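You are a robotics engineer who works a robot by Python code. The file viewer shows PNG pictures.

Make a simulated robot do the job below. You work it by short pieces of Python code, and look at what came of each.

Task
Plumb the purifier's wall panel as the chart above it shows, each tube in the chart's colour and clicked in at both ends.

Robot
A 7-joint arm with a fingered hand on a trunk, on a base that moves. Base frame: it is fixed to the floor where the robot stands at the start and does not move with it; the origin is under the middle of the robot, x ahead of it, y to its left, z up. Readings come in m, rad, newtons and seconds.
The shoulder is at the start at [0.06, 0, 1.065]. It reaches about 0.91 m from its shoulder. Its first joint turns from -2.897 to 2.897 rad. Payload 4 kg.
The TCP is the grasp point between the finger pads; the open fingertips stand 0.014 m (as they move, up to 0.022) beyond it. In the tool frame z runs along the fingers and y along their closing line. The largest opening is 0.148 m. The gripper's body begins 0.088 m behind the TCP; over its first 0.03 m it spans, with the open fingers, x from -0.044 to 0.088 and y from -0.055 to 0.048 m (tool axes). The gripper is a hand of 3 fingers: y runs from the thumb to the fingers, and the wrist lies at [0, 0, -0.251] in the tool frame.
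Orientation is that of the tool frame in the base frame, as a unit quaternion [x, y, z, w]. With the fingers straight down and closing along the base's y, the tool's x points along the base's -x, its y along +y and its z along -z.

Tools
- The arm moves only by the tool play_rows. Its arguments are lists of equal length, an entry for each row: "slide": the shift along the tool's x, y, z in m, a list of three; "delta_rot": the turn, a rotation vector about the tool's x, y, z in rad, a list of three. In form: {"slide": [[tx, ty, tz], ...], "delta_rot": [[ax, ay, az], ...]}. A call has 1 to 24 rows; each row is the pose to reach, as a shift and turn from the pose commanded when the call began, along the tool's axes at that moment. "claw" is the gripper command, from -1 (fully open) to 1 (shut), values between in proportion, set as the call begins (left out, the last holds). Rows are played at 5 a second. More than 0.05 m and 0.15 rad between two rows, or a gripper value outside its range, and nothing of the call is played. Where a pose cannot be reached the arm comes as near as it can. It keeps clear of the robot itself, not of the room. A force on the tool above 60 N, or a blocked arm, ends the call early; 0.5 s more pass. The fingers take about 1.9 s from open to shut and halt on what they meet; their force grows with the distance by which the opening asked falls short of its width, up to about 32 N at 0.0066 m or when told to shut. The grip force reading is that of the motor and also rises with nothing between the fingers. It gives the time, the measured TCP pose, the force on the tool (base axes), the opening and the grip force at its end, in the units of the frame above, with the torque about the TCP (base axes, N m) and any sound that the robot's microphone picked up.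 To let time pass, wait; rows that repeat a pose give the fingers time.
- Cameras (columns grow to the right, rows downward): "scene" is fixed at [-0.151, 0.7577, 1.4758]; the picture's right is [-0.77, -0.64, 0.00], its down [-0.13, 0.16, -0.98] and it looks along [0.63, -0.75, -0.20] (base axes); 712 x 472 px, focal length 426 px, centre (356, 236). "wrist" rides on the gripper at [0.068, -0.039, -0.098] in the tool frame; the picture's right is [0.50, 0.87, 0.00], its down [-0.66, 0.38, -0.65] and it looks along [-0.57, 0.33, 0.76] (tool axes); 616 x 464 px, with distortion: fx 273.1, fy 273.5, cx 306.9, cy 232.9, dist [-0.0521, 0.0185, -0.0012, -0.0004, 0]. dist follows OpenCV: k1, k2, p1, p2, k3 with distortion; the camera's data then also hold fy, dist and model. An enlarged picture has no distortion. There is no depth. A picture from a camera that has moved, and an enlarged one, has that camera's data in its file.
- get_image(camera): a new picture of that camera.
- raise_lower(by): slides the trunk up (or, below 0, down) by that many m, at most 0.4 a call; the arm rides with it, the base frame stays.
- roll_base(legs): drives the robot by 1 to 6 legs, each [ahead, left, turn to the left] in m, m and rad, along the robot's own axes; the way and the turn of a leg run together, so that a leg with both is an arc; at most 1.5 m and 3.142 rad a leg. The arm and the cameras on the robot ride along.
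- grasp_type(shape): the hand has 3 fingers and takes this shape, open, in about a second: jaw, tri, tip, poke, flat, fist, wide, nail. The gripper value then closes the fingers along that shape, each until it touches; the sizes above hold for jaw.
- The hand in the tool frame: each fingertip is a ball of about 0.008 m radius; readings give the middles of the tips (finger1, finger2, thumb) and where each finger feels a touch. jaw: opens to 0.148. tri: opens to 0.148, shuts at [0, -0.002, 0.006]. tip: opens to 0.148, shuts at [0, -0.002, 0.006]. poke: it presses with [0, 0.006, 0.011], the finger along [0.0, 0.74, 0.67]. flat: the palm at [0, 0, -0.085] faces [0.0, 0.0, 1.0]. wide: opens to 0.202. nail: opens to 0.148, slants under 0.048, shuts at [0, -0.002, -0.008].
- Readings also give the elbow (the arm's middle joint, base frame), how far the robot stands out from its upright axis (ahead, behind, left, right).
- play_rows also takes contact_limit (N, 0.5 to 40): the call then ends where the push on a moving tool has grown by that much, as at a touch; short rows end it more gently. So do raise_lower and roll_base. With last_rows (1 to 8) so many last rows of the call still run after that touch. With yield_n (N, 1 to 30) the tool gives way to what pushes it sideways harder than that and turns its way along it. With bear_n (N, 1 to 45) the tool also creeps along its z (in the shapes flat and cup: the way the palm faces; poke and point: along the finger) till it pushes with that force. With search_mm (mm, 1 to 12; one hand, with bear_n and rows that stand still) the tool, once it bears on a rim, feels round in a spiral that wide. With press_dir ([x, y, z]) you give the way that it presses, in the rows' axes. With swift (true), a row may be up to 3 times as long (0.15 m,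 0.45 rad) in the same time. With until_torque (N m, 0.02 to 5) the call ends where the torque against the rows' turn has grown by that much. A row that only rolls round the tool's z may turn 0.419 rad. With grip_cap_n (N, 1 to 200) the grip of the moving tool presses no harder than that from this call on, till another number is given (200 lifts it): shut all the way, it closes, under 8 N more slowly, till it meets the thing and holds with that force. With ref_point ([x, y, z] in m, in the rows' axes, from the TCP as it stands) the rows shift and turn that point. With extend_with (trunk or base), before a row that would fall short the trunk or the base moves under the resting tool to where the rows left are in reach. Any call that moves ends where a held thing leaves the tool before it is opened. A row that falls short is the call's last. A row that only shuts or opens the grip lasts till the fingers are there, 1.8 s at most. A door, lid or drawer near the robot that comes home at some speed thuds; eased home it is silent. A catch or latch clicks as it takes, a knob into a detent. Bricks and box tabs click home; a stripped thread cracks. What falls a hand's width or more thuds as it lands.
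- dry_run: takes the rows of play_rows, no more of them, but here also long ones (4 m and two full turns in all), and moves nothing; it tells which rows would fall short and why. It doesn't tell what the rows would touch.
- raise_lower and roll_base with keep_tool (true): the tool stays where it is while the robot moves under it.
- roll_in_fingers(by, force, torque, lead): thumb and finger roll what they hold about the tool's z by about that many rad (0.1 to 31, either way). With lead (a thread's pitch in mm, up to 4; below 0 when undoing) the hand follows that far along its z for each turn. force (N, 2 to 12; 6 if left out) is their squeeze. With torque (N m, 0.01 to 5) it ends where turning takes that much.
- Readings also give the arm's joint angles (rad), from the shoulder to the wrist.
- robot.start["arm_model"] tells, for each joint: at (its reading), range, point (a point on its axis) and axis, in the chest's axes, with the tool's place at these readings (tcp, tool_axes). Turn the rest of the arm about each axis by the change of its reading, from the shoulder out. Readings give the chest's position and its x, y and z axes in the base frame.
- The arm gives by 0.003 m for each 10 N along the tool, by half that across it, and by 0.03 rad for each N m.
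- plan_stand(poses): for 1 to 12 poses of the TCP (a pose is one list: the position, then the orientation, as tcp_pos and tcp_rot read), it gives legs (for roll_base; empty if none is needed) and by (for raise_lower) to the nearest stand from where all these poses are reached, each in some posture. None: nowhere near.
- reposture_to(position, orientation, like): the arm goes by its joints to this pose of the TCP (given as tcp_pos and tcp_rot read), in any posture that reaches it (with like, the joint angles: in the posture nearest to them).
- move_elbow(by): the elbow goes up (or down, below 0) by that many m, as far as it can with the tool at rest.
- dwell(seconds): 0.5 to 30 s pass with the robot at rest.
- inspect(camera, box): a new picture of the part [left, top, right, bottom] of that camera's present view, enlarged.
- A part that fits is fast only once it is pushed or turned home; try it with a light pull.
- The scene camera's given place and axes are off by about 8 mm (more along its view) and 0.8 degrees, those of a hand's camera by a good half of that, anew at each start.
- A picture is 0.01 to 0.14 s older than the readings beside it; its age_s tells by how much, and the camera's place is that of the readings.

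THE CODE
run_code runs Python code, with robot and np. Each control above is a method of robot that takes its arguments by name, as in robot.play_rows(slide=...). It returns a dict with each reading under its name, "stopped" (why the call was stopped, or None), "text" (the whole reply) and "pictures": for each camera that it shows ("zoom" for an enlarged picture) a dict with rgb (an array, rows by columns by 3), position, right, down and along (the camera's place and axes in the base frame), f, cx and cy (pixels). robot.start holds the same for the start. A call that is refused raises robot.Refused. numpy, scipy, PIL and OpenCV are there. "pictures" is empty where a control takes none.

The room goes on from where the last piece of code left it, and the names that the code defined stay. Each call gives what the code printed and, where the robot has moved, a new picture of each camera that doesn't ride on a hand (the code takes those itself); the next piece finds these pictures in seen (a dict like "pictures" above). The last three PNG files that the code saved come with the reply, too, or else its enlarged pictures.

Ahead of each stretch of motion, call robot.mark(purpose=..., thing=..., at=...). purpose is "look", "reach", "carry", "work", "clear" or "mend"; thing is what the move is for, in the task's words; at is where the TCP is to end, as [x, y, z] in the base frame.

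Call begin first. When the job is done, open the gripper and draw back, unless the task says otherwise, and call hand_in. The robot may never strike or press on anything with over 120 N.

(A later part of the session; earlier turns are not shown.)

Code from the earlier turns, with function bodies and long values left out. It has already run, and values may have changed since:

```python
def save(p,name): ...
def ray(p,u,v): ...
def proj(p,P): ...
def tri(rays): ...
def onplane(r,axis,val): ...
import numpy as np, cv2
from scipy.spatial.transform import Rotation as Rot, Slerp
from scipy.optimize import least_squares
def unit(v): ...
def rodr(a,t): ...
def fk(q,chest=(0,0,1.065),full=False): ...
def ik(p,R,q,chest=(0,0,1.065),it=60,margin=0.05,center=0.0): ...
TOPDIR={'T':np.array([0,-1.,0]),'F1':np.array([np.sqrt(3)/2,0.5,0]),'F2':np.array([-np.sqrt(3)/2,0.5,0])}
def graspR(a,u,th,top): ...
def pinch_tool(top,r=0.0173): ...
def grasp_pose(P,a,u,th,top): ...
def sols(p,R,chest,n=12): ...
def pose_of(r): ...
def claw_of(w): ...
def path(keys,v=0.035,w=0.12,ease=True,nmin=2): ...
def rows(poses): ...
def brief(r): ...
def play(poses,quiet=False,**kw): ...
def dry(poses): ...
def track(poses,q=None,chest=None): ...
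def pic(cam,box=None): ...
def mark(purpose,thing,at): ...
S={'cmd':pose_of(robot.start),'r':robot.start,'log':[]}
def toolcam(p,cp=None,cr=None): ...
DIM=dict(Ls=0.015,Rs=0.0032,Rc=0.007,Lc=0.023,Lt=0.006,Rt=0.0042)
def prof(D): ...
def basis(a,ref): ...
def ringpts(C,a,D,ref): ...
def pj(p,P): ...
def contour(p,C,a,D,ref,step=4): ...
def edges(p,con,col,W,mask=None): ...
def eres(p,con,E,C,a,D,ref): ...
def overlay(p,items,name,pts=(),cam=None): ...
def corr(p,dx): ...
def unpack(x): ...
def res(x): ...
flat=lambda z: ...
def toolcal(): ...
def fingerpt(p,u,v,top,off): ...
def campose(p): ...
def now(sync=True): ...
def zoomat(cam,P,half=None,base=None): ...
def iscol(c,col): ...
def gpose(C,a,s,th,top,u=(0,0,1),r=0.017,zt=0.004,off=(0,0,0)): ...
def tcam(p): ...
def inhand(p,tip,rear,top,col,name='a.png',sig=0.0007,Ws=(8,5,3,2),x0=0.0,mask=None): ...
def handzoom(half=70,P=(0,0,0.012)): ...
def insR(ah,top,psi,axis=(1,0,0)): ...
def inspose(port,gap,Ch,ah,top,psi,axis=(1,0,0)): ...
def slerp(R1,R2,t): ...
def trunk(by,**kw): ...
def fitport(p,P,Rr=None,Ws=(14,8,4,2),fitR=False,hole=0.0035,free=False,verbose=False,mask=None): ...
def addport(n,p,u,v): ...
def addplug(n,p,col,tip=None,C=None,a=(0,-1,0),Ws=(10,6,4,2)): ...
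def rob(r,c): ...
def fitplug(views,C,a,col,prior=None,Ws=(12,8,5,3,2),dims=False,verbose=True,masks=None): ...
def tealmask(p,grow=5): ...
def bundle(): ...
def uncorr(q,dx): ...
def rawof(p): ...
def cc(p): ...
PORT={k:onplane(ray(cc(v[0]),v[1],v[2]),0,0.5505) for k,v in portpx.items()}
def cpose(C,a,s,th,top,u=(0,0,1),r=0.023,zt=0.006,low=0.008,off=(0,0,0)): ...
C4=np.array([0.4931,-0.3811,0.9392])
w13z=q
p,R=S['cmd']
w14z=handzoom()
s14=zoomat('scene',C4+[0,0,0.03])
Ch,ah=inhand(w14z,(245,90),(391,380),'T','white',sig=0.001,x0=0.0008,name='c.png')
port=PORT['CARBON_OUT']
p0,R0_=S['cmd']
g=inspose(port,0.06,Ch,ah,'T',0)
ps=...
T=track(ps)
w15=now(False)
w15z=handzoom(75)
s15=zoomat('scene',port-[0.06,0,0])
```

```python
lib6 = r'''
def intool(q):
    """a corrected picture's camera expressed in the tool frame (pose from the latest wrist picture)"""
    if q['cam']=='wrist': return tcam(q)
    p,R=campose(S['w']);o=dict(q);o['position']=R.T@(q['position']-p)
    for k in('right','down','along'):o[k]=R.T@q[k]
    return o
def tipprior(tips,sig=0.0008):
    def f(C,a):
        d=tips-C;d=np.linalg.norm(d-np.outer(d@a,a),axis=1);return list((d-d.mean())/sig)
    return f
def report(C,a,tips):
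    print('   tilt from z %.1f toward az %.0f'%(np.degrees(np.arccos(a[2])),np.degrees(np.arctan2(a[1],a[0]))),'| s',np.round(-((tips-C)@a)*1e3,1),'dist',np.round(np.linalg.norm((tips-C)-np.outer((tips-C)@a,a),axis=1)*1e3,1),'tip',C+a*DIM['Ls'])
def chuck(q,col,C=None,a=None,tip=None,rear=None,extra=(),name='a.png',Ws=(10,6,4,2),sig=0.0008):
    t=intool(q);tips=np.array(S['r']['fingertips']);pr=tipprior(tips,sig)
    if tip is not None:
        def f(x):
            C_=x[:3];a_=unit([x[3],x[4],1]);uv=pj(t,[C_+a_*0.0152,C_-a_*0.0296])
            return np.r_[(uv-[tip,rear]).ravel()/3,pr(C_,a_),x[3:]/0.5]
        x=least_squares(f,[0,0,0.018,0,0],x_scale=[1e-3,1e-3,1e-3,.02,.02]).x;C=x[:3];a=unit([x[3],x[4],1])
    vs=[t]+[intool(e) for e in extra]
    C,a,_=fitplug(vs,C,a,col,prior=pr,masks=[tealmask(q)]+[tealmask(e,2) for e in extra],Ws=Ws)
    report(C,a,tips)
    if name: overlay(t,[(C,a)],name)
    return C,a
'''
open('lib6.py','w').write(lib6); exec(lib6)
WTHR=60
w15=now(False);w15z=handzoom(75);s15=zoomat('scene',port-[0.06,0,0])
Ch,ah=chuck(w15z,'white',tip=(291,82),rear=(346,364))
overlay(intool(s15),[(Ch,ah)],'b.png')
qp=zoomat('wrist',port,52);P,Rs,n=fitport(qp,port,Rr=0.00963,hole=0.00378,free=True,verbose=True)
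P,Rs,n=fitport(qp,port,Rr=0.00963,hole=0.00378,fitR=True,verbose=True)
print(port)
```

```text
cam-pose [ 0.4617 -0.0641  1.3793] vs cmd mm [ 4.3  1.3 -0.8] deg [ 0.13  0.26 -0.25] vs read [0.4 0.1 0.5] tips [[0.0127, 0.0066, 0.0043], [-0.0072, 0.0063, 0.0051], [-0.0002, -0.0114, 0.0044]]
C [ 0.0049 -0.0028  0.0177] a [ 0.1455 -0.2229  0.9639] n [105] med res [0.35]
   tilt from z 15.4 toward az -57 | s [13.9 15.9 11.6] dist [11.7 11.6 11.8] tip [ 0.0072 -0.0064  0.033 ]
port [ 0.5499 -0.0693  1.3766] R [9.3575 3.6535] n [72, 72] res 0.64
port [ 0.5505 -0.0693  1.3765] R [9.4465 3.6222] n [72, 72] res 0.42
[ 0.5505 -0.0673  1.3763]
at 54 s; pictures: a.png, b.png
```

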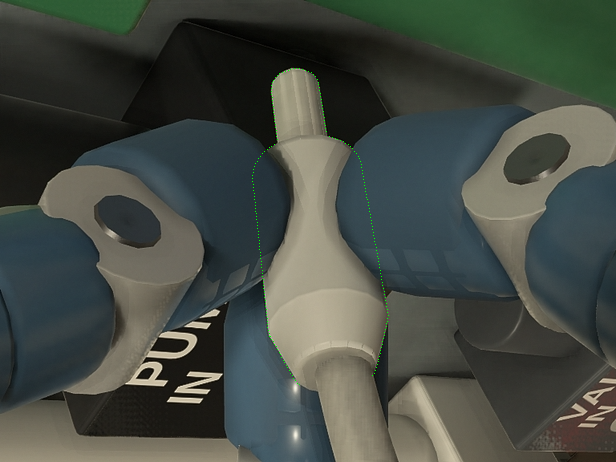

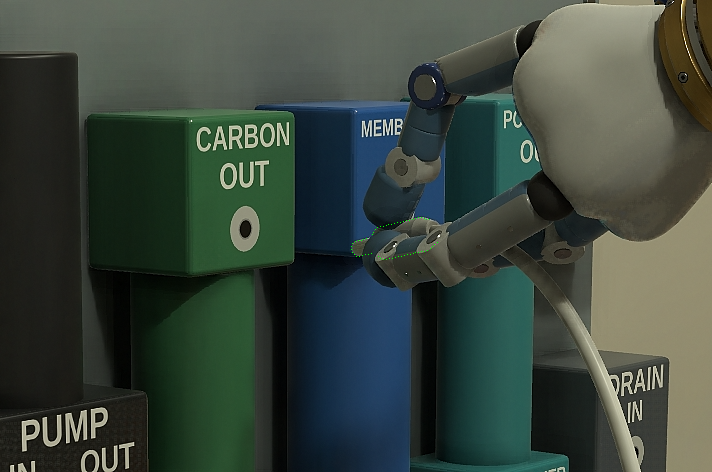

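```python
def rmin(a,b):
    c=np.cross(a,b);n=np.linalg.norm(c)
    return np.eye(3) if n<1e-9 else Rot.from_rotvec(c/n*np.arctan2(n,a@b)).as_matrix()
XA=np.array([1.,0,0])
def aim(port,gap,Ch,ah,R=None,axis=XA):
    R=S['cmd'][1] if R is None else R;R=rmin(R@ah,axis)@R
    return np.array(port)-axis*gap-R@(Ch+ah*DIM['Ls']),R
S['cmd']=campose(w15)
portw=P.copy()
g=aim(portw,0.008,Ch,ah)
ps=path([aim(portw,0.035,Ch,ah),g],v=0.016,w=0.06)
r=play(ps,contact_limit=6)
w16=now(False);w16z=handzoom(75,(0.003,-0.003,0.02));s16=zoomat('scene',port-[0.02,0,0])
Ch,ah=chuck(w16z,'white',Ch,ah)
overlay(intool(s16),[(Ch,ah)],'b.png')
P,Rs,n=fitport(w16z,portw,Rr=0.00945,hole=0.00365,verbose=True)
def offs(P,Ch,ah):
    p,R=campose(S['w']);tip=p+R@(Ch+ah*DIM['Ls']);a=R@ah
    print('tip-port mm',np.round((tip-P)*1e3,1),'axis deg (left,up)',np.round(np.degrees(a[1:]),1));return tip-P
offs(P,Ch,ah)
```

```text
t 60.7 stop None | p [ 0.5073 -0.0668  1.3777] dcmd mm [-0.9  0.2  0.1] deg [-0.11  0.23  0.12] | F [-0.3, -0.2, -0.1] M [-0.01, -0.07, 0.0] | w 0.0114 gf 15.2 | q [-0.855, -0.709, -0.757, 2.194, -1.084, 0.223, -2.574]
    {'touch': [[0.0068, 0.0051, 0.0039], [-0.004, 0.0038, 0.0045], [0.0015, -0.0047, 0.0056]], "joints allow a turn about the tool's z of": [6.283, -0.698]}
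cam-pose [ 0.508  -0.065   1.3793] vs cmd mm [-0.2  2.   1.7] deg [-0.03  0.13 -0.06] vs read [0.7 1.8 1.6] tips [[0.0127, 0.0066, 0.0043], [-0.0092, 0.0052, 0.0049], [0.0, -0.0103, 0.0054]]
C [ 0.004  -0.0022  0.0195] a [ 0.1082 -0.2325  0.9666] n [100] med res [0.39]
   tilt from z 14.9 toward az -65 | s [15.8 17.3 12.2] dist [11.6 12.  11.5] tip [ 0.0057 -0.0059  0.0349]
port [ 0.5505 -0.0679  1.3779] R [9.4467 3.6442] n [65, 72] res 0.47
tip-port mm [-6.8  2.2 -0.8] axis deg (left,up) [2.1 0.2]
at 62 s; pictures: scene, a.png, b.png
```

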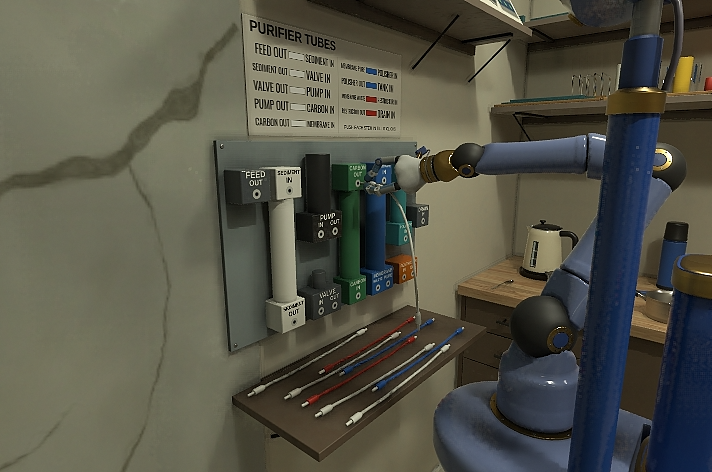

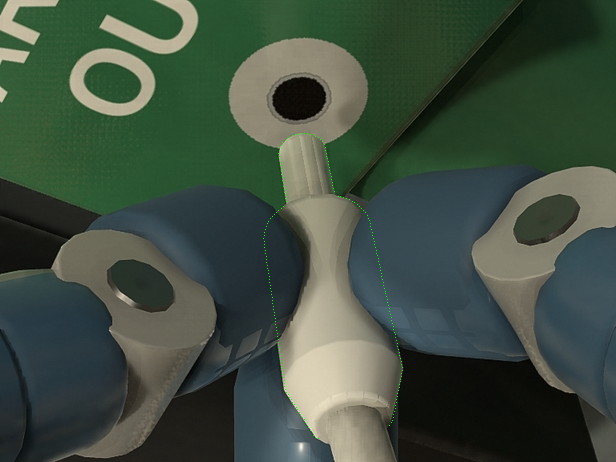

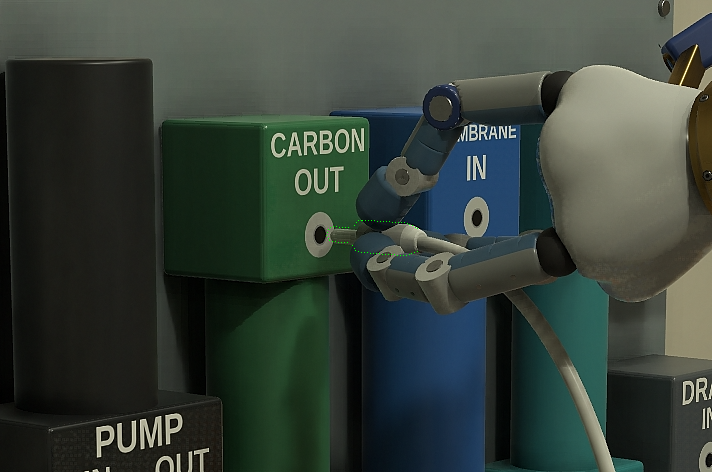

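```python
mark('work','white tube: push the stem into CARBON OUT',S['cmd'][0]+[0.024,0,0])
p,R=S['cmd']
tipc=p+R@(Ch+ah*DIM['Ls']); R2=rmin(R@ah,XA)@R
def at(dx,dy=-0.0017,dz=0.0005): return tipc+np.array([dx,dy,dz])-R2@(Ch+ah*DIM['Ls']),R2
ps=[at(d) for d in (0.002,0.004,0.0055,0.007,0.0085,0.010,0.0115,0.013,0.0145,0.016,0.0175,0.019)]
r=play(ps,contact_limit=4)
w17=now(False);w17z=handzoom(75,(0.003,-0.003,0.02));s17=zoomat('scene',port-[0.02,0,0]);save(w17z,'a.png');save(s17,'b.png')
```

```text
t 64.8 stop stopped in row 11: the force on the tool changed by as much as was asked; the commanded pose now lies on the row's line, as far along as the tool got | p [ 0.5207 -0.0664  1.3791] dcmd mm [0. 0. 0.] deg [0. 0. 0.] | F [-0.6, 1.4, -1.0] M [-0.01, 0.02, 0.02] | w 0.012 gf 22.2 | q [-0.798, -0.616, -0.745, 2.173, -1.094, 0.164, -2.505]
    {'touch': [[0.0083, 0.0054, 0.0035], [-0.004, 0.0058, 0.0038], [0.001, -0.005, 0.0043]], "joints allow a turn about the tool's z of": [6.283, -0.698], 'stopped in row 11': "the force on the tool changed by as much as was asked; the commanded pose now lies on the row's line, as far along as the tool got"}
cam-pose [ 0.5203 -0.0669  1.3798] vs cmd mm [-0.4 -0.5  0.7] deg [0.02 0.15 0.01] vs read [-0.4 -0.5  0.7] tips [[0.0127, 0.0066, 0.0043], [-0.0073, 0.0067, 0.0055], [0.0007, -0.009, 0.0036]]
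at 65 s; pictures: scene, a.png, b.png
```

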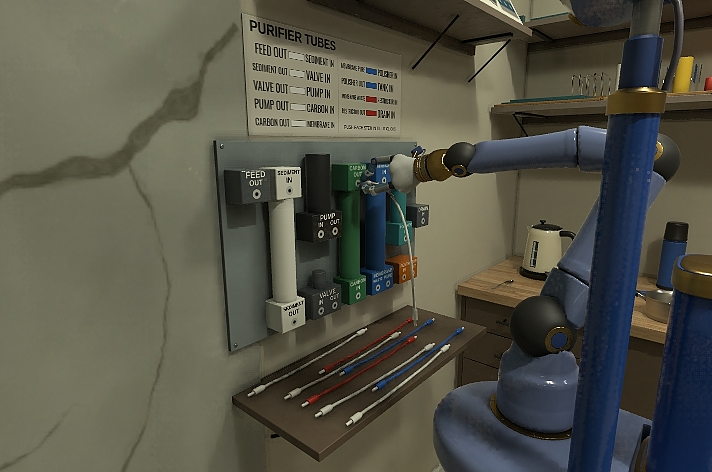

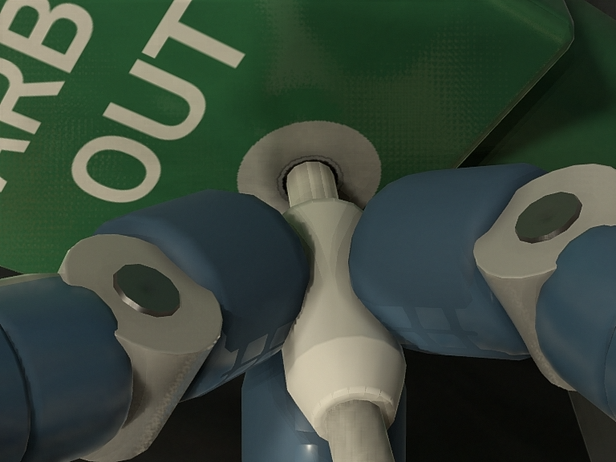

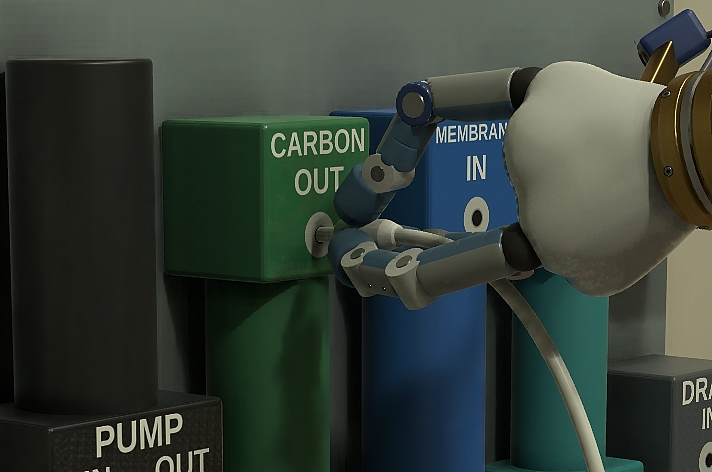

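```python
Ch2,ah2=chuck(w17z,'white',Ch,ah,Ws=(6,4,2),name='c.png')
P,Rs,n=fitport(w17z,portw,Rr=0.00945,hole=0.00365,verbose=True,mask=tealmask(w17z))
offs(P,Ch2,ah2)
S['cmd']=campose(w17)
p,R=S['cmd']
ps=[(p+XA*d,R) for d in np.arange(0.0015,0.0165,0.0015)]
r=play(ps,contact_limit=20)
w18=now(False);w18z=handzoom(75,(0.003,-0.003,0.02));s18=zoomat('scene',port-[0.02,0,0]);save(w18z,'a.png');save(s18,'b.png')
```

```text
C [ 0.0036 -0.0014  0.0193] a [ 0.0625 -0.1996  0.9779] n [73] med res [0.44]
   tilt from z 12.1 toward az -73 | s [15.7 15.8 14. ] dist [11.2 11.2 10.8] tip [ 0.0046 -0.0045  0.0348]
port [ 0.5505 -0.0684  1.3767] R [9.454  3.4994] n [45, 29] res 0.36
tip-port mm [ 5.   0.5 -0.4] axis deg (left,up) [ 2.5 -1.9]
t 67.3 stop None | p [ 0.5295 -0.0664  1.3799] dcmd mm [-5.8  0.5  0.1] deg [-0.03 -0.04 -0.13] | F [-15.2, 1.2, -1.6] M [-0.01, 0.04, 0.0] | w 0.0122 gf 21.9 | q [-0.815, -0.576, -0.775, 2.15, -1.094, 0.14, -2.498]
    {'touch': [[0.007, 0.0067, 0.0041], [-0.0038, 0.0046, 0.0043], [0.0007, -0.0041, 0.0055]], "joints allow a turn about the tool's z of": [6.283, -0.698]}
cam-pose [ 0.5293 -0.0662  1.3799] vs cmd mm [-6.   0.7  0. ] deg [-0.09 -0.03 -0.15] vs read [-0.2  0.2 -0. ] tips [[0.0118, 0.0078, 0.0036], [-0.0088, 0.0058, 0.0048], [0.0001, -0.0082, 0.0035]]
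at 67 s; pictures: scene, c.png, a.png, b.png
```

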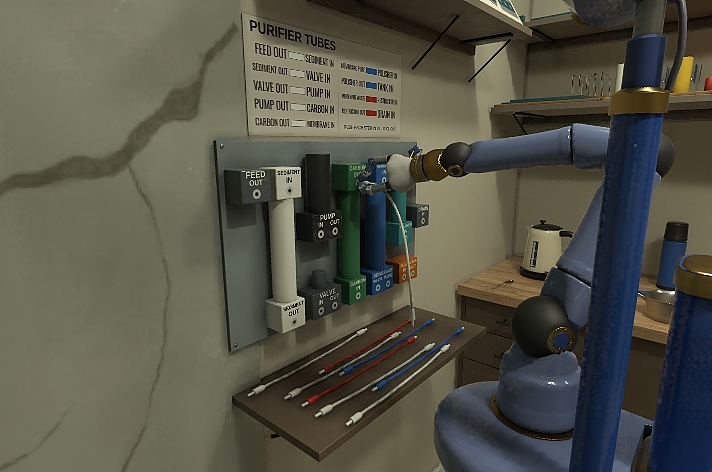

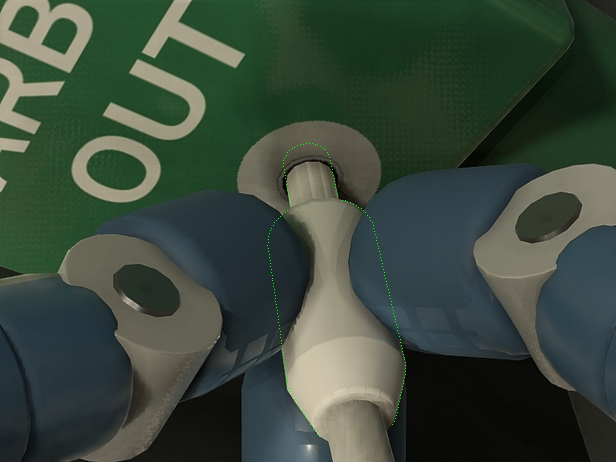

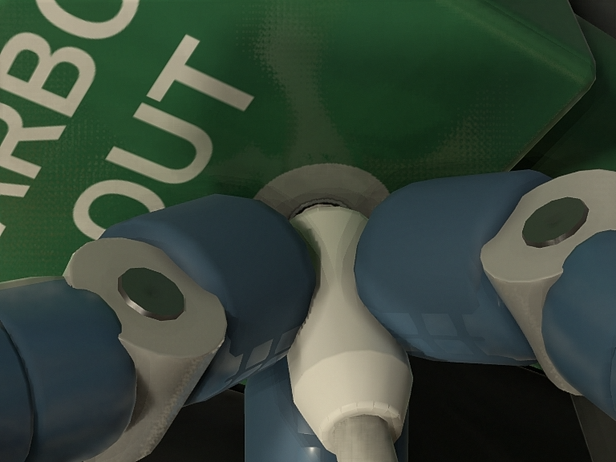

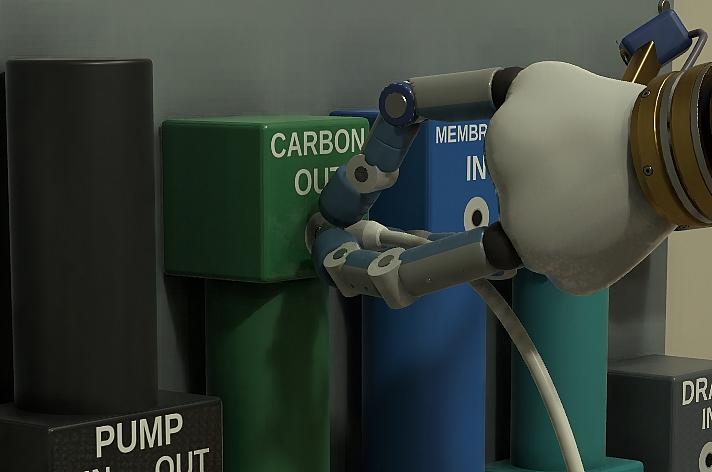

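```python
Ch2,ah2=chuck(w18z,'white',Ch2,ah2,Ws=(8,4,2),name='c.png')
P,Rs,n=fitport(w18z,portw,Rr=0.00945,hole=0.00365,verbose=True,mask=tealmask(w18z))
offs(P,Ch2,ah2)
p,R=S['cmd']
ps=[(p+XA*d,R) for d in (0.001,0.002,0.003,0.004)]
r=play(ps,contact_limit=15)
w19=now(False);w19z=handzoom(75,(0.003,-0.003,0.02));s19=zoomat('scene',port-[0.02,0,0]);save(w19z,'a.png');save(s19,'b.png')
Ch2,ah2=chuck(w19z,'white',Ch2,ah2,Ws=(8,4,2),name='c.png')
P,Rs,n=fitport(w19z,portw,Rr=0.00945,hole=0.00365,verbose=True,mask=tealmask(w19z))
offs(P,Ch2,ah2)
```

```text
C [ 0.0028 -0.0008  0.0195] a [ 0.0736 -0.2135  0.9742] n [57] med res [0.51]
   tilt from z 13.1 toward az -71 | s [16.7 16.6 14.3] dist [11.4 10.9 10.8] tip [ 0.004  -0.0042  0.035 ]
port [ 0.5505 -0.0686  1.3771] R [9.4502 3.65  ] n [15, 0] res 0.08
tip-port mm [14.1  1.9 -1.2] axis deg (left,up) [ 1.8 -1. ]
t 68.7 stop None | p [ 0.5329 -0.0676  1.3784] dcmd mm [-6.4 -0.7 -1.4] deg [-0.13 -0.04 -0.  ] | F [-14.6, 1.5, -2.4] M [0.01, 0.02, 0.01] | w 0.0127 gf 22.2 | q [-0.827, -0.565, -0.787, 2.14, -1.093, 0.136, -2.498]
    {'touch': [[0.0073, 0.006, 0.0036], [-0.0047, 0.0053, 0.0039], [0.0012, -0.0038, 0.0039]], "joints allow a turn about the tool's z of": [6.283, -0.698], 'heard': 'snap'}
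cam-pose [ 0.5342 -0.0651  1.38  ] vs cmd mm [-5.1  1.8  0.2] deg [ 0.05  0.04 -0.05] vs read [1.3 2.5 1.6] tips [[0.0118, 0.0078, 0.0036], [-0.0089, 0.0069, 0.0055], [-0.0001, -0.0079, 0.0031]]
C [ 0.0034 -0.0008  0.0185] a [ 0.1132 -0.2534  0.9607] n [61] med res [0.68]
   tilt from z 16.1 toward az -66 | s [15.6 15.8 13.4] dist [11.2 11.3 11. ] tip [ 0.0052 -0.0048  0.0338]
port [ 0.5505 -0.0682  1.3776] R [9.4497 3.65  ] n [12, 0] res 0.08
tip-port mm [18.   1.5 -0.6] axis deg (left,up) [-0.2  1.5]
at 69 s; pictures: scene, a.png, b.png, c.png
```

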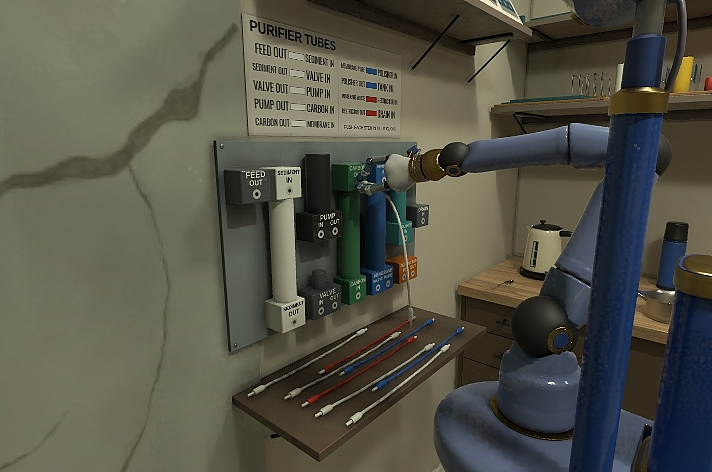

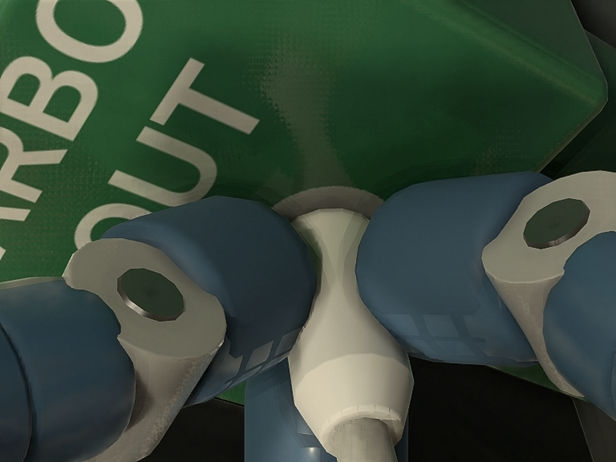

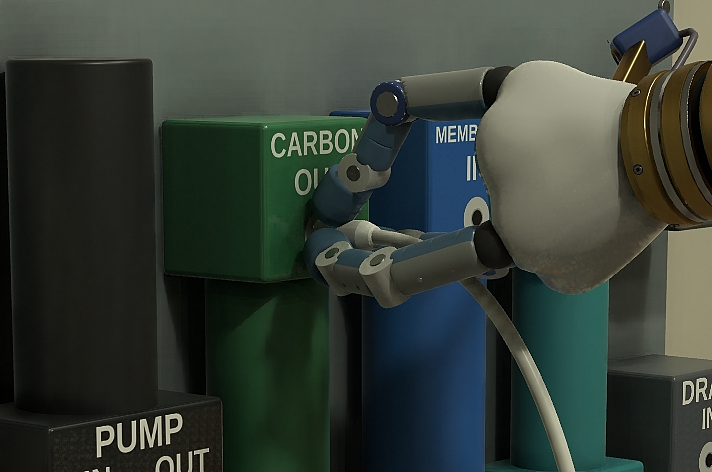

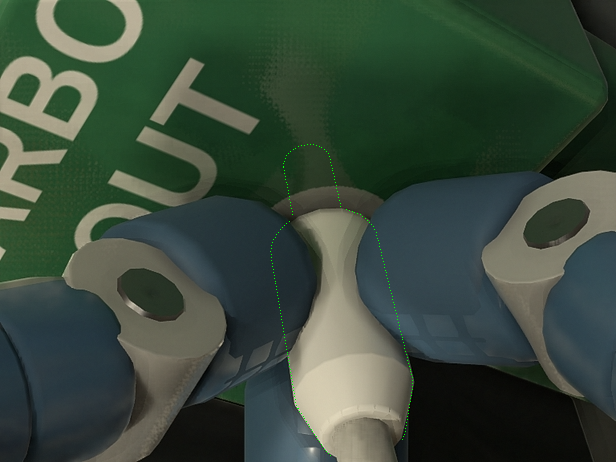

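```python
p,R=S['cmd']
mark('work','white tube: light pull to check CARBON OUT',p-XA*0.009)
ps=[(p-XA*d,R) for d in (0.003,0.006,0.008,0.009,0.009,0.009)]
r=play(ps)
w20=now(False);w20z=handzoom(75,(0.003,-0.003,0.02));save(w20z,'a.png')
s20=pic('scene',[340,150,520,350]);save(s20,'b.png')
```

```text
t 70.4 stop None | p [ 0.5324 -0.0665  1.3784] dcmd mm [ 2.1  0.4 -1.4] deg [-0.13 -0.04 -0.  ] | F [1.9, 2.4, -2.6] M [0.02, -0.08, 0.01] | w 0.0115 gf 22.5 | q [-0.813, -0.578, -0.773, 2.152, -1.096, 0.138, -2.496]
    {'mean force': [1.21, 1.91, -2.53], 'touch': [[0.0076, 0.0045, 0.0045], [-0.0045, 0.0056, 0.0044], [0.0007, -0.0057, 0.0053]], "joints allow a turn about the tool's z of": [6.283, -0.698]}
cam-pose [ 0.5321 -0.0654  1.3794] vs cmd mm [ 1.8  1.5 -0.4] deg [-0.05 -0.06  0.04] vs read [-0.3  1.1  1. ] tips [[0.0107, 0.0072, 0.0044], [-0.0088, 0.0055, 0.0051], [-0.0004, -0.0088, 0.0034]]
at 70 s; pictures: scene, a.png, b.png
```

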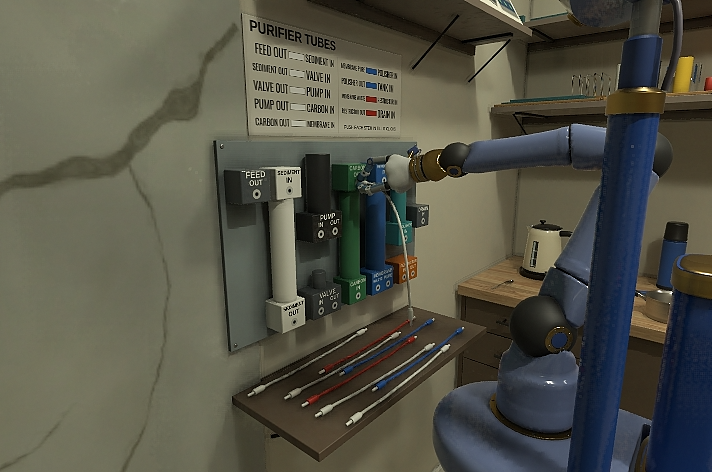

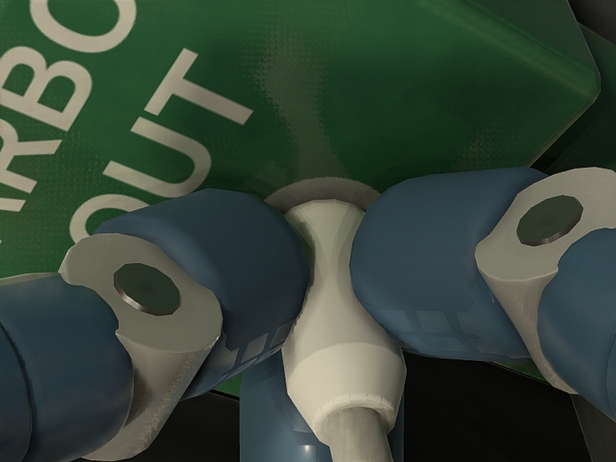

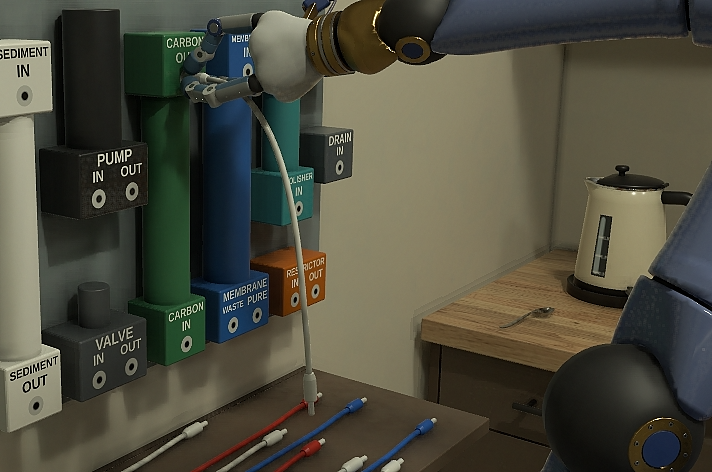

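```python
p,R=S['cmd']
r=play([(p-XA*d,R) for d in (0.002,0.003,0.003,0.003)])
w20=now(False);w20z=handzoom(75,(0.003,-0.003,0.02));save(w20z,'a.png')
print(onplane(ray(cc(s20),311,413),1,-0.067),onplane(ray(cc(s20),309,372),1,-0.067))
```

```text
t 71.7 stop None | p [ 0.5319 -0.0664  1.378 ] dcmd mm [ 4.6  0.5 -1.8] deg [-0.13 -0.04 -0.  ] | F [7.8, 1.6, -0.6] M [-0.03, -0.09, -0.02] | w 0.0114 gf 21.8 | q [-0.806, -0.581, -0.768, 2.155, -1.098, 0.134, -2.492]
    {'mean force': [6.85, 0.94, -0.2], 'touch': [[0.0074, 0.0043, 0.0033], [-0.0039, 0.0039, 0.0044], [0.001, -0.0044, 0.0051]], "joints allow a turn about the tool's z of": [6.283, -0.698]}
cam-pose [ 0.5317 -0.0654  1.379 ] vs cmd mm [ 4.4  1.5 -0.8] deg [-0.06 -0.13  0.07] vs read [-0.2  1.   1. ] tips [[0.0126, 0.0072, 0.0038], [-0.0088, 0.0055, 0.0051], [0.0005, -0.01, 0.0041]]
[ 0.3812 -0.067   1.0403] [ 0.3849 -0.067   1.0845]
at 72 s; pictures: scene, a.png
```

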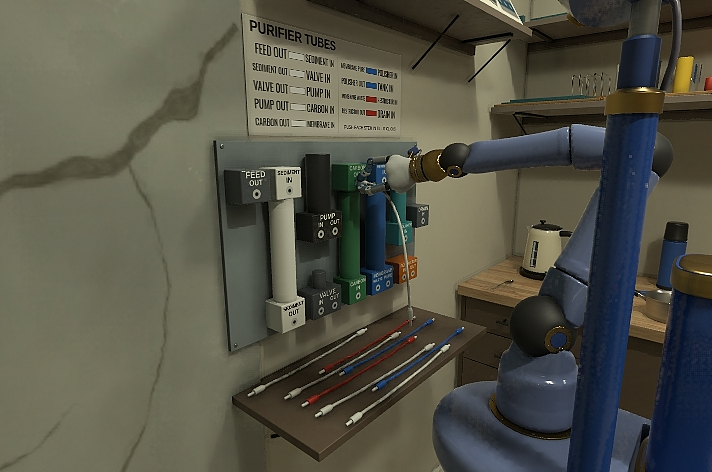

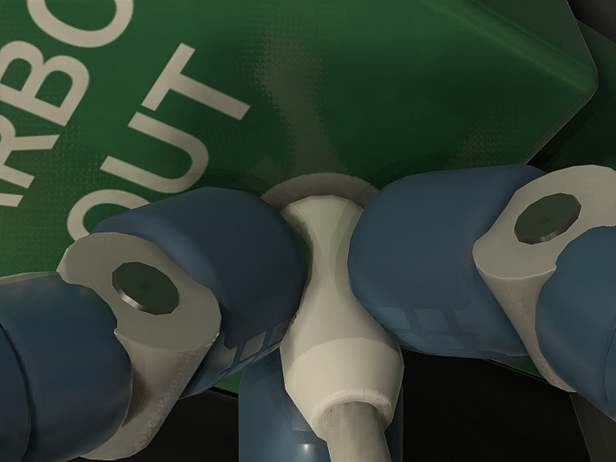

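```python
S['cmd']=(S['cmd'][0],S['cmd'][1])
p0,R0_=S['cmd']
Cd=np.array([0.37,-0.067,1.062]);ad=unit([-0.1,0,-1])
g=cpose(Cd,ad,0.02,60,'T',u=(0,-1,0),low=-0.04)
rel=[(p0+[0.003,0,0],R0_),(p0+[0.002,0,0.0],R0_)]
keys=[(p0+[-0.01,0,0.04],R0_),(p0+[-0.05,-0.02,0.08],slerp(R0_,g[1],0.1)),(np.array([0.42,-0.2,1.40]),slerp(R0_,g[1],0.5)),(np.array([0.38,-0.18,1.15]),slerp(R0_,g[1],0.95)),g]
ps=path(keys,v=0.04,w=0.13)
T=track(ps);print(len(ps));print(T[::2]);dry(ps)
print(g)
```

```text
22
[[-0.8806 -0.6613 -0.7449  2.1147 -1.077   0.2791 -2.5376  0.      0.    ]
 [-0.9541 -0.7347 -0.6292  1.9128 -0.8926  0.7071 -2.5913  0.      0.    ]
 [-0.9402 -0.6991 -0.6334  1.7821 -0.7613  0.9396 -2.5485  0.      0.    ]
 [-0.9439 -0.6435 -0.7048  1.6546 -0.6477  1.1303 -2.5035  0.      0.    ]
 [-0.9692 -0.5812 -0.8266  1.5483 -0.5417  1.2891 -2.4514  0.      0.    ]
 [-1.0139 -0.5263 -0.9821  1.4977 -0.4412  1.4038 -2.3799  0.      0.    ]
 [-1.0851 -0.4867 -1.1647  1.5038 -0.3465  1.4741 -2.2913  0.      0.    ]
 [-1.1938 -0.4733 -1.3694  1.5551 -0.2664  1.5039 -2.1843  0.      0.    ]
 [-1.3296 -0.5062 -1.5719  1.6358 -0.2136  1.4986 -2.0512  0.      0.    ]
 [-1.451  -0.5825 -1.7419  1.7569 -0.1799  1.4355 -1.8982  0.      0.    ]
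 [-1.5279 -0.645  -1.8386  1.8909 -0.1621  1.3167 -1.789   0.      0.    ]]
every row is in reach
fingertips at the last pose, as now bent (base frame): [[0.361, -0.113, 1.082], [0.381, -0.113, 1.078], [0.372, -0.128, 1.072]]
(array([ 0.3719, -0.12  ,  1.0813]), array([[-0.995 ,  0.0498, -0.0862],
       [ 0.    ,  0.866 ,  0.5   ],
       [ 0.0995,  0.4975, -0.8617]]))
at 72 s; pictures: scene
```

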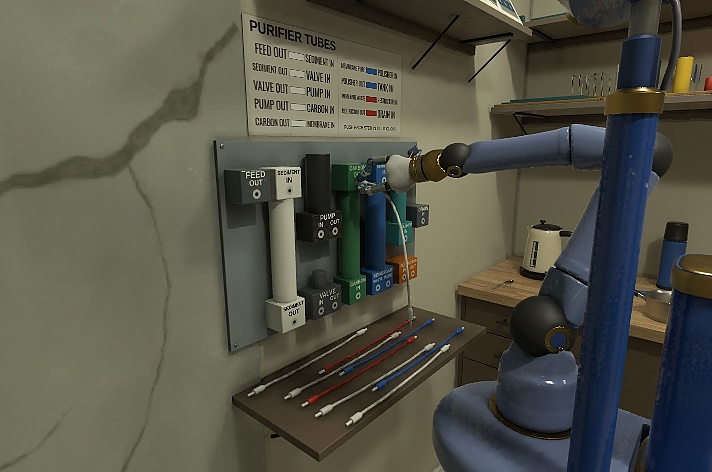

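```python
mark('clear','white tube, first end: let go',p0+[-0.03,0,0.06])
r=play([(p0+[0.001,0,0],R0_),(p0+[0.0,0,0],R0_),(p0+[-0.004,0,0.001],R0_)],claw=claw_of(0.045),grip_cap_n=200)
mark('reach','white tube, second end',cpose(Cd,ad,0.02,60,'T',u=(0,-1,0))[0])
ps=path(keys,v=0.04,w=0.13)
r=play(ps)
w21=now();save(w21,'a.png')
s21=pic('scene',[340,150,520,350]);save(s21,'b.png')
```

```text
t 72.8 stop None | p [ 0.5234 -0.0685  1.3792] dcmd mm [ 0.1 -1.6 -1.6] deg [-0.01 -0.03  0.1 ] | F [-0.3, -0.3, 0.0] M [0.03, 0.02, -0.01] | w 0.041 gf 0.0 | q [-0.803, -0.606, -0.752, 2.166, -1.098, 0.159, -2.499]
    {"joints allow a turn about the tool's z of": [6.283, -0.698]}
t 77.7 stop None | p [ 0.3728 -0.1209  1.0798] dcmd mm [ 0.9 -0.9 -1.5] deg [-0.05 -0.07  0.21] | F [-0.3, -0.6, -0.1] M [-0.01, 0.0, 0.0] | w 0.0446 gf 0.0 | q [-1.552, -0.656, -1.859, 1.916, -0.161, 1.283, -1.772]
    {"joints allow a turn about the tool's z of": [5.061, -1.92]}
cam-pose [ 0.3719 -0.1199  1.0812] vs cmd mm [-0.1  0.1 -0.2] deg [-0.09 -0.09  0.06] vs read [-0.9  1.   1.4] tips [[0.027, 0.0149, 0.0057], [-0.0257, 0.015, 0.0063], [-0.0002, -0.03, 0.0065]]
at 78 s; pictures: scene, a.png, b.png
```

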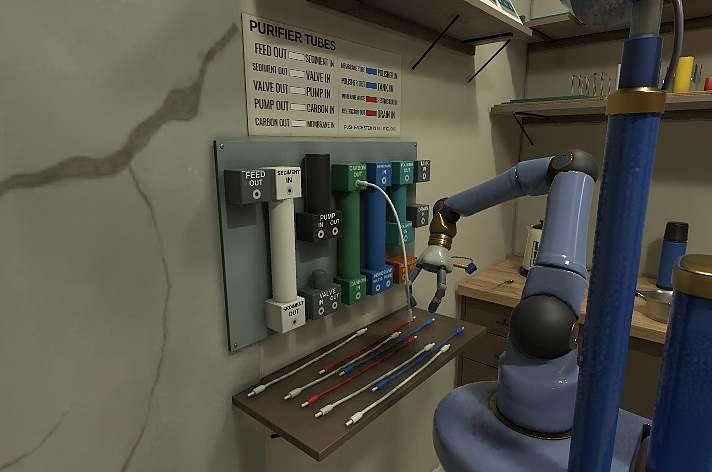

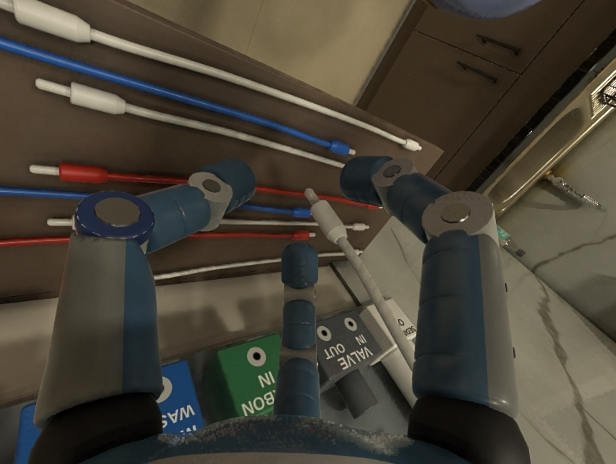

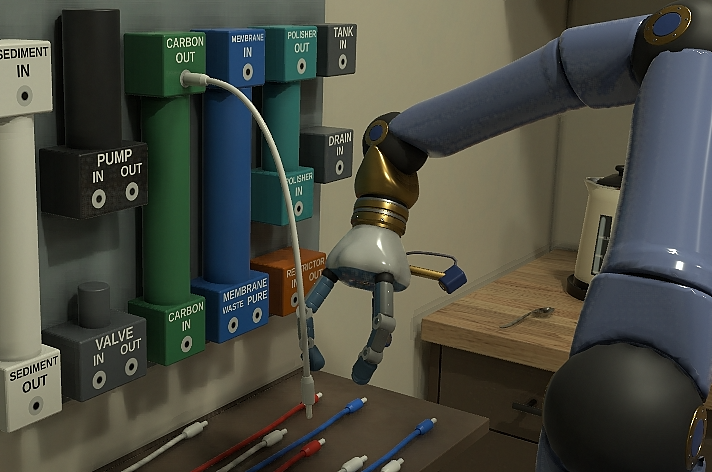

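```python
def locate(obs,col,name='a.png',Ws=(8,5,3,2),prior=None):
    """obs: [(picture, tip px, rear px)]"""
    A,e1=tri([ray(p,*t) for p,t,_ in obs]);B,e2=tri([ray(p,*b) for p,_,b in obs]);print('tip',A,'rear',B,'len',np.linalg.norm(A-B),np.round(e1,4),np.round(e2,4))
    a=unit(A-B);return (A+B)/2+a*0.007,a
Cd,ad=locate([(cc(w21),(309,191),(341,240)),(cc(s21),(309,417),(307,376))],'white')
def refine(C,a,col,half=60,scene=True,prior=None,Ws=(12,8,5,3,2)):
    q=zoomat('wrist',C-a*0.007,half);vs=[q];ms=[tealmask(q)]
    if scene: s=zoomat('scene',C);vs.append(s);ms.append(None)
    C,a,_=fitplug(vs,C,a,col,masks=ms,prior=prior,Ws=Ws)
    overlay(q,[(C,a)],'a.png')
    if scene: overlay(s,[(C,a)],'b.png')
    S['q']=vs
    return C,a
WTHR=70
Cd,ad=refine(Cd,ad,'white')
```

```text
tip [ 0.3864 -0.0723  1.032 ] rear [ 0.3902 -0.0721  1.0767] len 0.04487579361072526 [0.0007 0.0007] [0.0005 0.0005]
C [ 0.3876 -0.0724  1.0461] a [-0.0873 -0.0316 -0.9957] n [213, 72] med res [0.41, 0.84]
at 78 s; pictures: a.png, b.png
```

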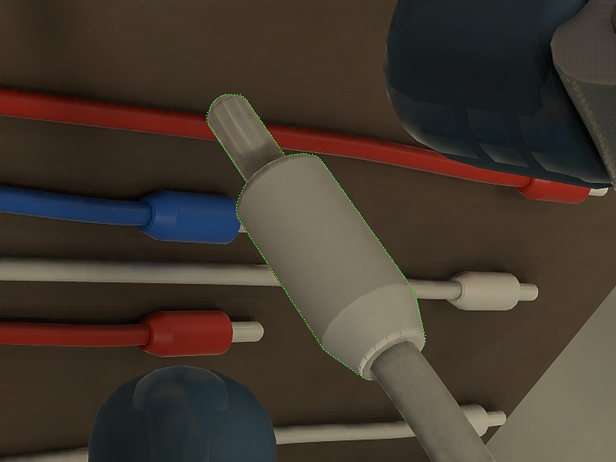

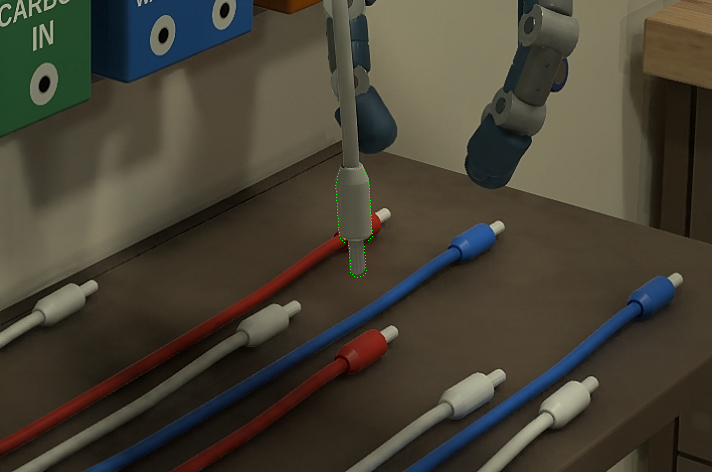

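```python
def cage(C,a,u,top,th=62,s=0.0155,out=0.0,off=(0,0,0)):
    a=unit(a);uu=unit(np.array(u,float)-a*(a@np.array(u,float)));R=graspR(a,uu,th,top)
    return np.array(C)-a*s+uu*out+np.array(off)-R@np.array([0,0,0.005]),R
U=(0,-1,0)
g=cage(Cd,ad,U,'T')
mark('reach','white tube, second end',g[0])
r=play(path([cage(Cd,ad,U,'T',out=0.028),g],v=0.018))
r=play([g]*3,claw=1,grip_cap_n=18)
w22=now(False);w22z=handzoom();save(w22z,'a.png')
```

```text
t 78.8 stop None | p [ 0.3911 -0.0744  1.0669] dcmd mm [ 1.8 -0.3  0.9] deg [-0.05  0.21 -0.2 ] | F [0.9, -0.4, 0.0] M [0.0, -0.02, 0.0] | w 0.0446 gf 0.1 | q [-1.656, -0.616, -1.845, 1.991, -0.173, 1.155, -1.653]
    {"joints allow a turn about the tool's z of": [5.061, -2.094]}
t 81.0 stop None | p [ 0.391  -0.0745  1.0671] dcmd mm [ 1.7 -0.4  1.1] deg [-0.04  0.07 -0.11] | F [-0.9, 0.8, 0.5] M [0.03, 0.01, 0.02] | w 0.011 gf 12.4 | q [-1.655, -0.616, -1.845, 1.991, -0.173, 1.155, -1.655]
    {'mean force': [0.11, 0.15, -0.04], 'touch': [[0.0037, 0.0031, 0.0052], [-0.0078, 0.0045, 0.0051], [-0.0019, -0.0072, 0.007]], "joints allow a turn about the tool's z of": [5.061, -2.094]}
cam-pose [ 0.3915 -0.0734  1.0675] vs cmd mm [2.1 0.8 1.5] deg [ 0.05  0.17 -0.16] vs read [0.5 1.1 0.4] tips [[0.009, 0.0042, 0.0046], [-0.0116, 0.0062, 0.0049], [-0.0002, -0.0114, 0.0052]]
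at 82 s; pictures: scene, a.png
```

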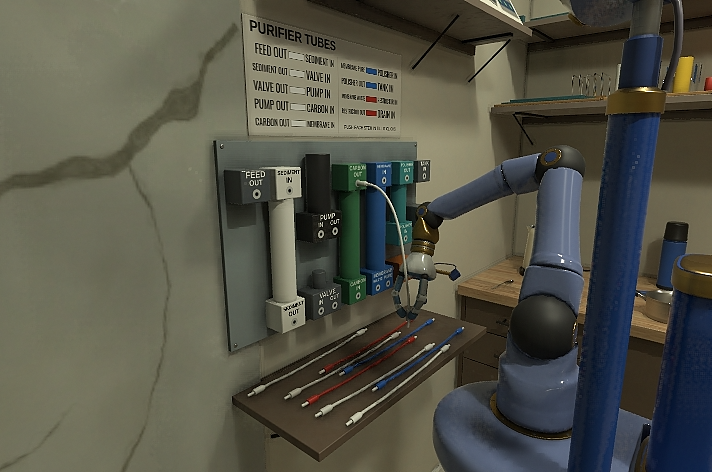

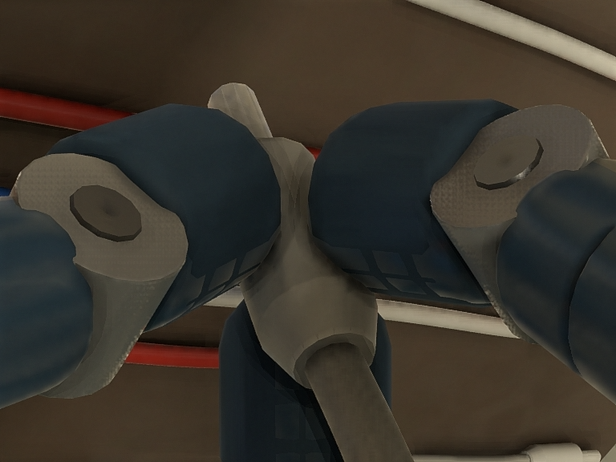

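```python
def udir(psi): return np.array([0,np.sin(np.radians(psi)),np.cos(np.radians(psi))])
def nominal(top,tilt=15):
    a=unit(np.array([0,0,1.])+np.tan(np.radians(tilt))*TOPDIR[top]);return np.array([0,0,0.005])+a*0.015,a
port=PORT['MEM_IN']
Ch,ah=nominal('T')
g=aim(port,0.028,Ch,ah,graspR(XA,udir(-65),75,'T'))
p0,R0_=S['cmd']
keys=[(p0+[0,-0.07,0.07],slerp(R0_,g[1],0.25)),(np.array([0.43,-0.19,1.30]),slerp(R0_,g[1],0.8)),(g[0]-XA*0.04,g[1]),g]
ps=path(keys,v=0.03,w=0.10)
T=track(ps+[aim(port,-0.02,Ch,ah,g[1])]);print(len(ps));print(T[::3],T[-1]);dry(ps+[aim(port,-0.025,Ch,ah,g[1])])
```

```text
20
[[-1.5903 -0.5936 -1.8014  2.0079 -0.1686  1.1349 -1.6971  0.      0.    ]
 [-1.1971 -0.537  -1.5053  2.0531 -0.1418  1.0413 -1.9193  0.      0.    ]
 [-0.9131 -0.6307 -1.2438  2.0859 -0.1805  0.9331 -2.0491  0.      0.    ]
 [-0.7858 -0.77   -1.0962  2.1182 -0.2367  0.7979 -2.1473  0.      0.    ]
 [-0.7543 -0.9095 -1.023   2.1456 -0.2894  0.6404 -2.2525  0.      0.    ]
 [-0.7913 -1.0378 -0.983   2.1578 -0.3435  0.4724 -2.3623  0.      0.    ]
 [-0.9382 -1.0572 -1.0094  2.1136 -0.3952  0.2834 -2.4358  0.      0.    ]] [-1.1193 -0.9731 -1.1345  2.0018 -0.4069  0.2125 -2.4391  0.      0.    ]
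every row is in reach
fingertips at the last pose, as now bent (base frame): [[0.545, -0.178, 1.366], [0.544, -0.167, 1.383], [0.548, -0.188, 1.379]]
at 86 s; pictures: scene
```

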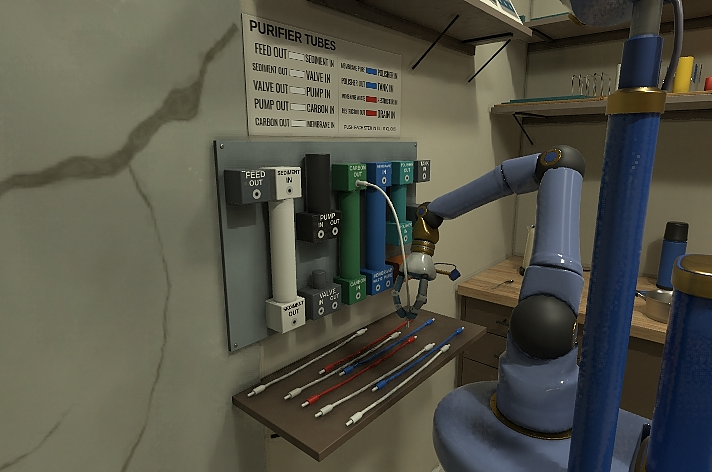

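```python
mark('carry','white tube, second end, to MEMBRANE IN',aim(port,0,Ch,ah,g[1])[0])
r=play(ps,claw=1,grip_cap_n=22)
w23=now();w23z=handzoom(80,(0,0,0.025));s23=zoomat('scene',port-[0.04,0,0]);save(w23z,'a.png');save(s23,'b.png')
```

```text
t 90.5 stop None | p [ 0.4889 -0.1794  1.3767] dcmd mm [ 2.2 -0.6 -0.1] deg [0.07 0.44 0.05] | F [-0.6, 0.7, -0.5] M [0.0, -0.03, 0.03] | w 0.0111 gf 21.7 | q [-0.979, -1.042, -1.033, 2.087, -0.424, 0.276, -2.41]
    {'touch': [[0.0037, 0.0044, 0.0044], [-0.0064, 0.0053, 0.0049], [-0.0009, -0.0057, 0.005]], "joints allow a turn about the tool's z of": [6.283, -1.222]}
cam-pose [ 0.4883 -0.1791  1.3759] vs cmd mm [ 1.6 -0.4 -0.9] deg [ 0.12  0.53 -0.03] vs read [-0.6  0.3 -0.8] tips [[0.0085, 0.0047, 0.0041], [-0.0112, 0.0069, 0.0046], [0.0, -0.0106, 0.0044]]
at 91 s; pictures: scene, a.png, b.png
```

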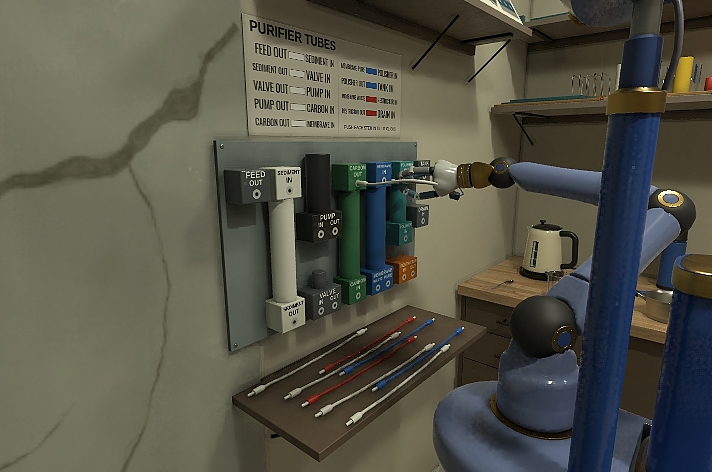

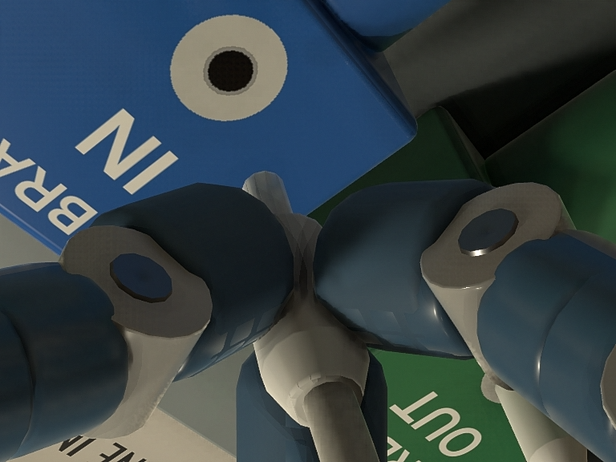

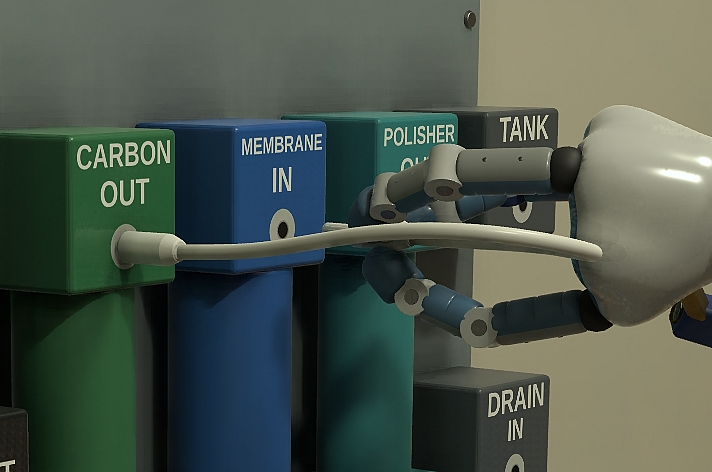

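```python
WTHR=40
Ch,ah=chuck(w23z,'white',tip=(262,184),rear=(325,396))
overlay(intool(s23),[(Ch,ah)],'b.png')
P,Rs,n=fitport(w23z,port,Rr=0.00945,hole=0.00365,verbose=True,mask=tealmask(w23z))
offs(P,Ch,ah)
print(tri([ray(intool(w23z),262,184),ray(intool(s23),324,229)]))
```

```text
C [-0.0025 -0.0031  0.022 ] a [-0.045  -0.2209  0.9743] n [35] med res [0.24]
   tilt from z 13.0 toward az -102 | s [19.6 18.7 15.6] dist [10.8 11.2 11.4] tip [-0.0032 -0.0066  0.0375]
port [ 0.5505 -0.1787  1.3748] R [9.4515 3.6701] n [72, 72] res 0.49
tip-port mm [-24.2   3.9   2.2] axis deg (left,up) [3.1 0.9]
(array([-0.0034, -0.007 ,  0.0368]), [0.0006386389586450499, 0.0006386389586450841])
at 91 s; pictures: a.png, b.png
```

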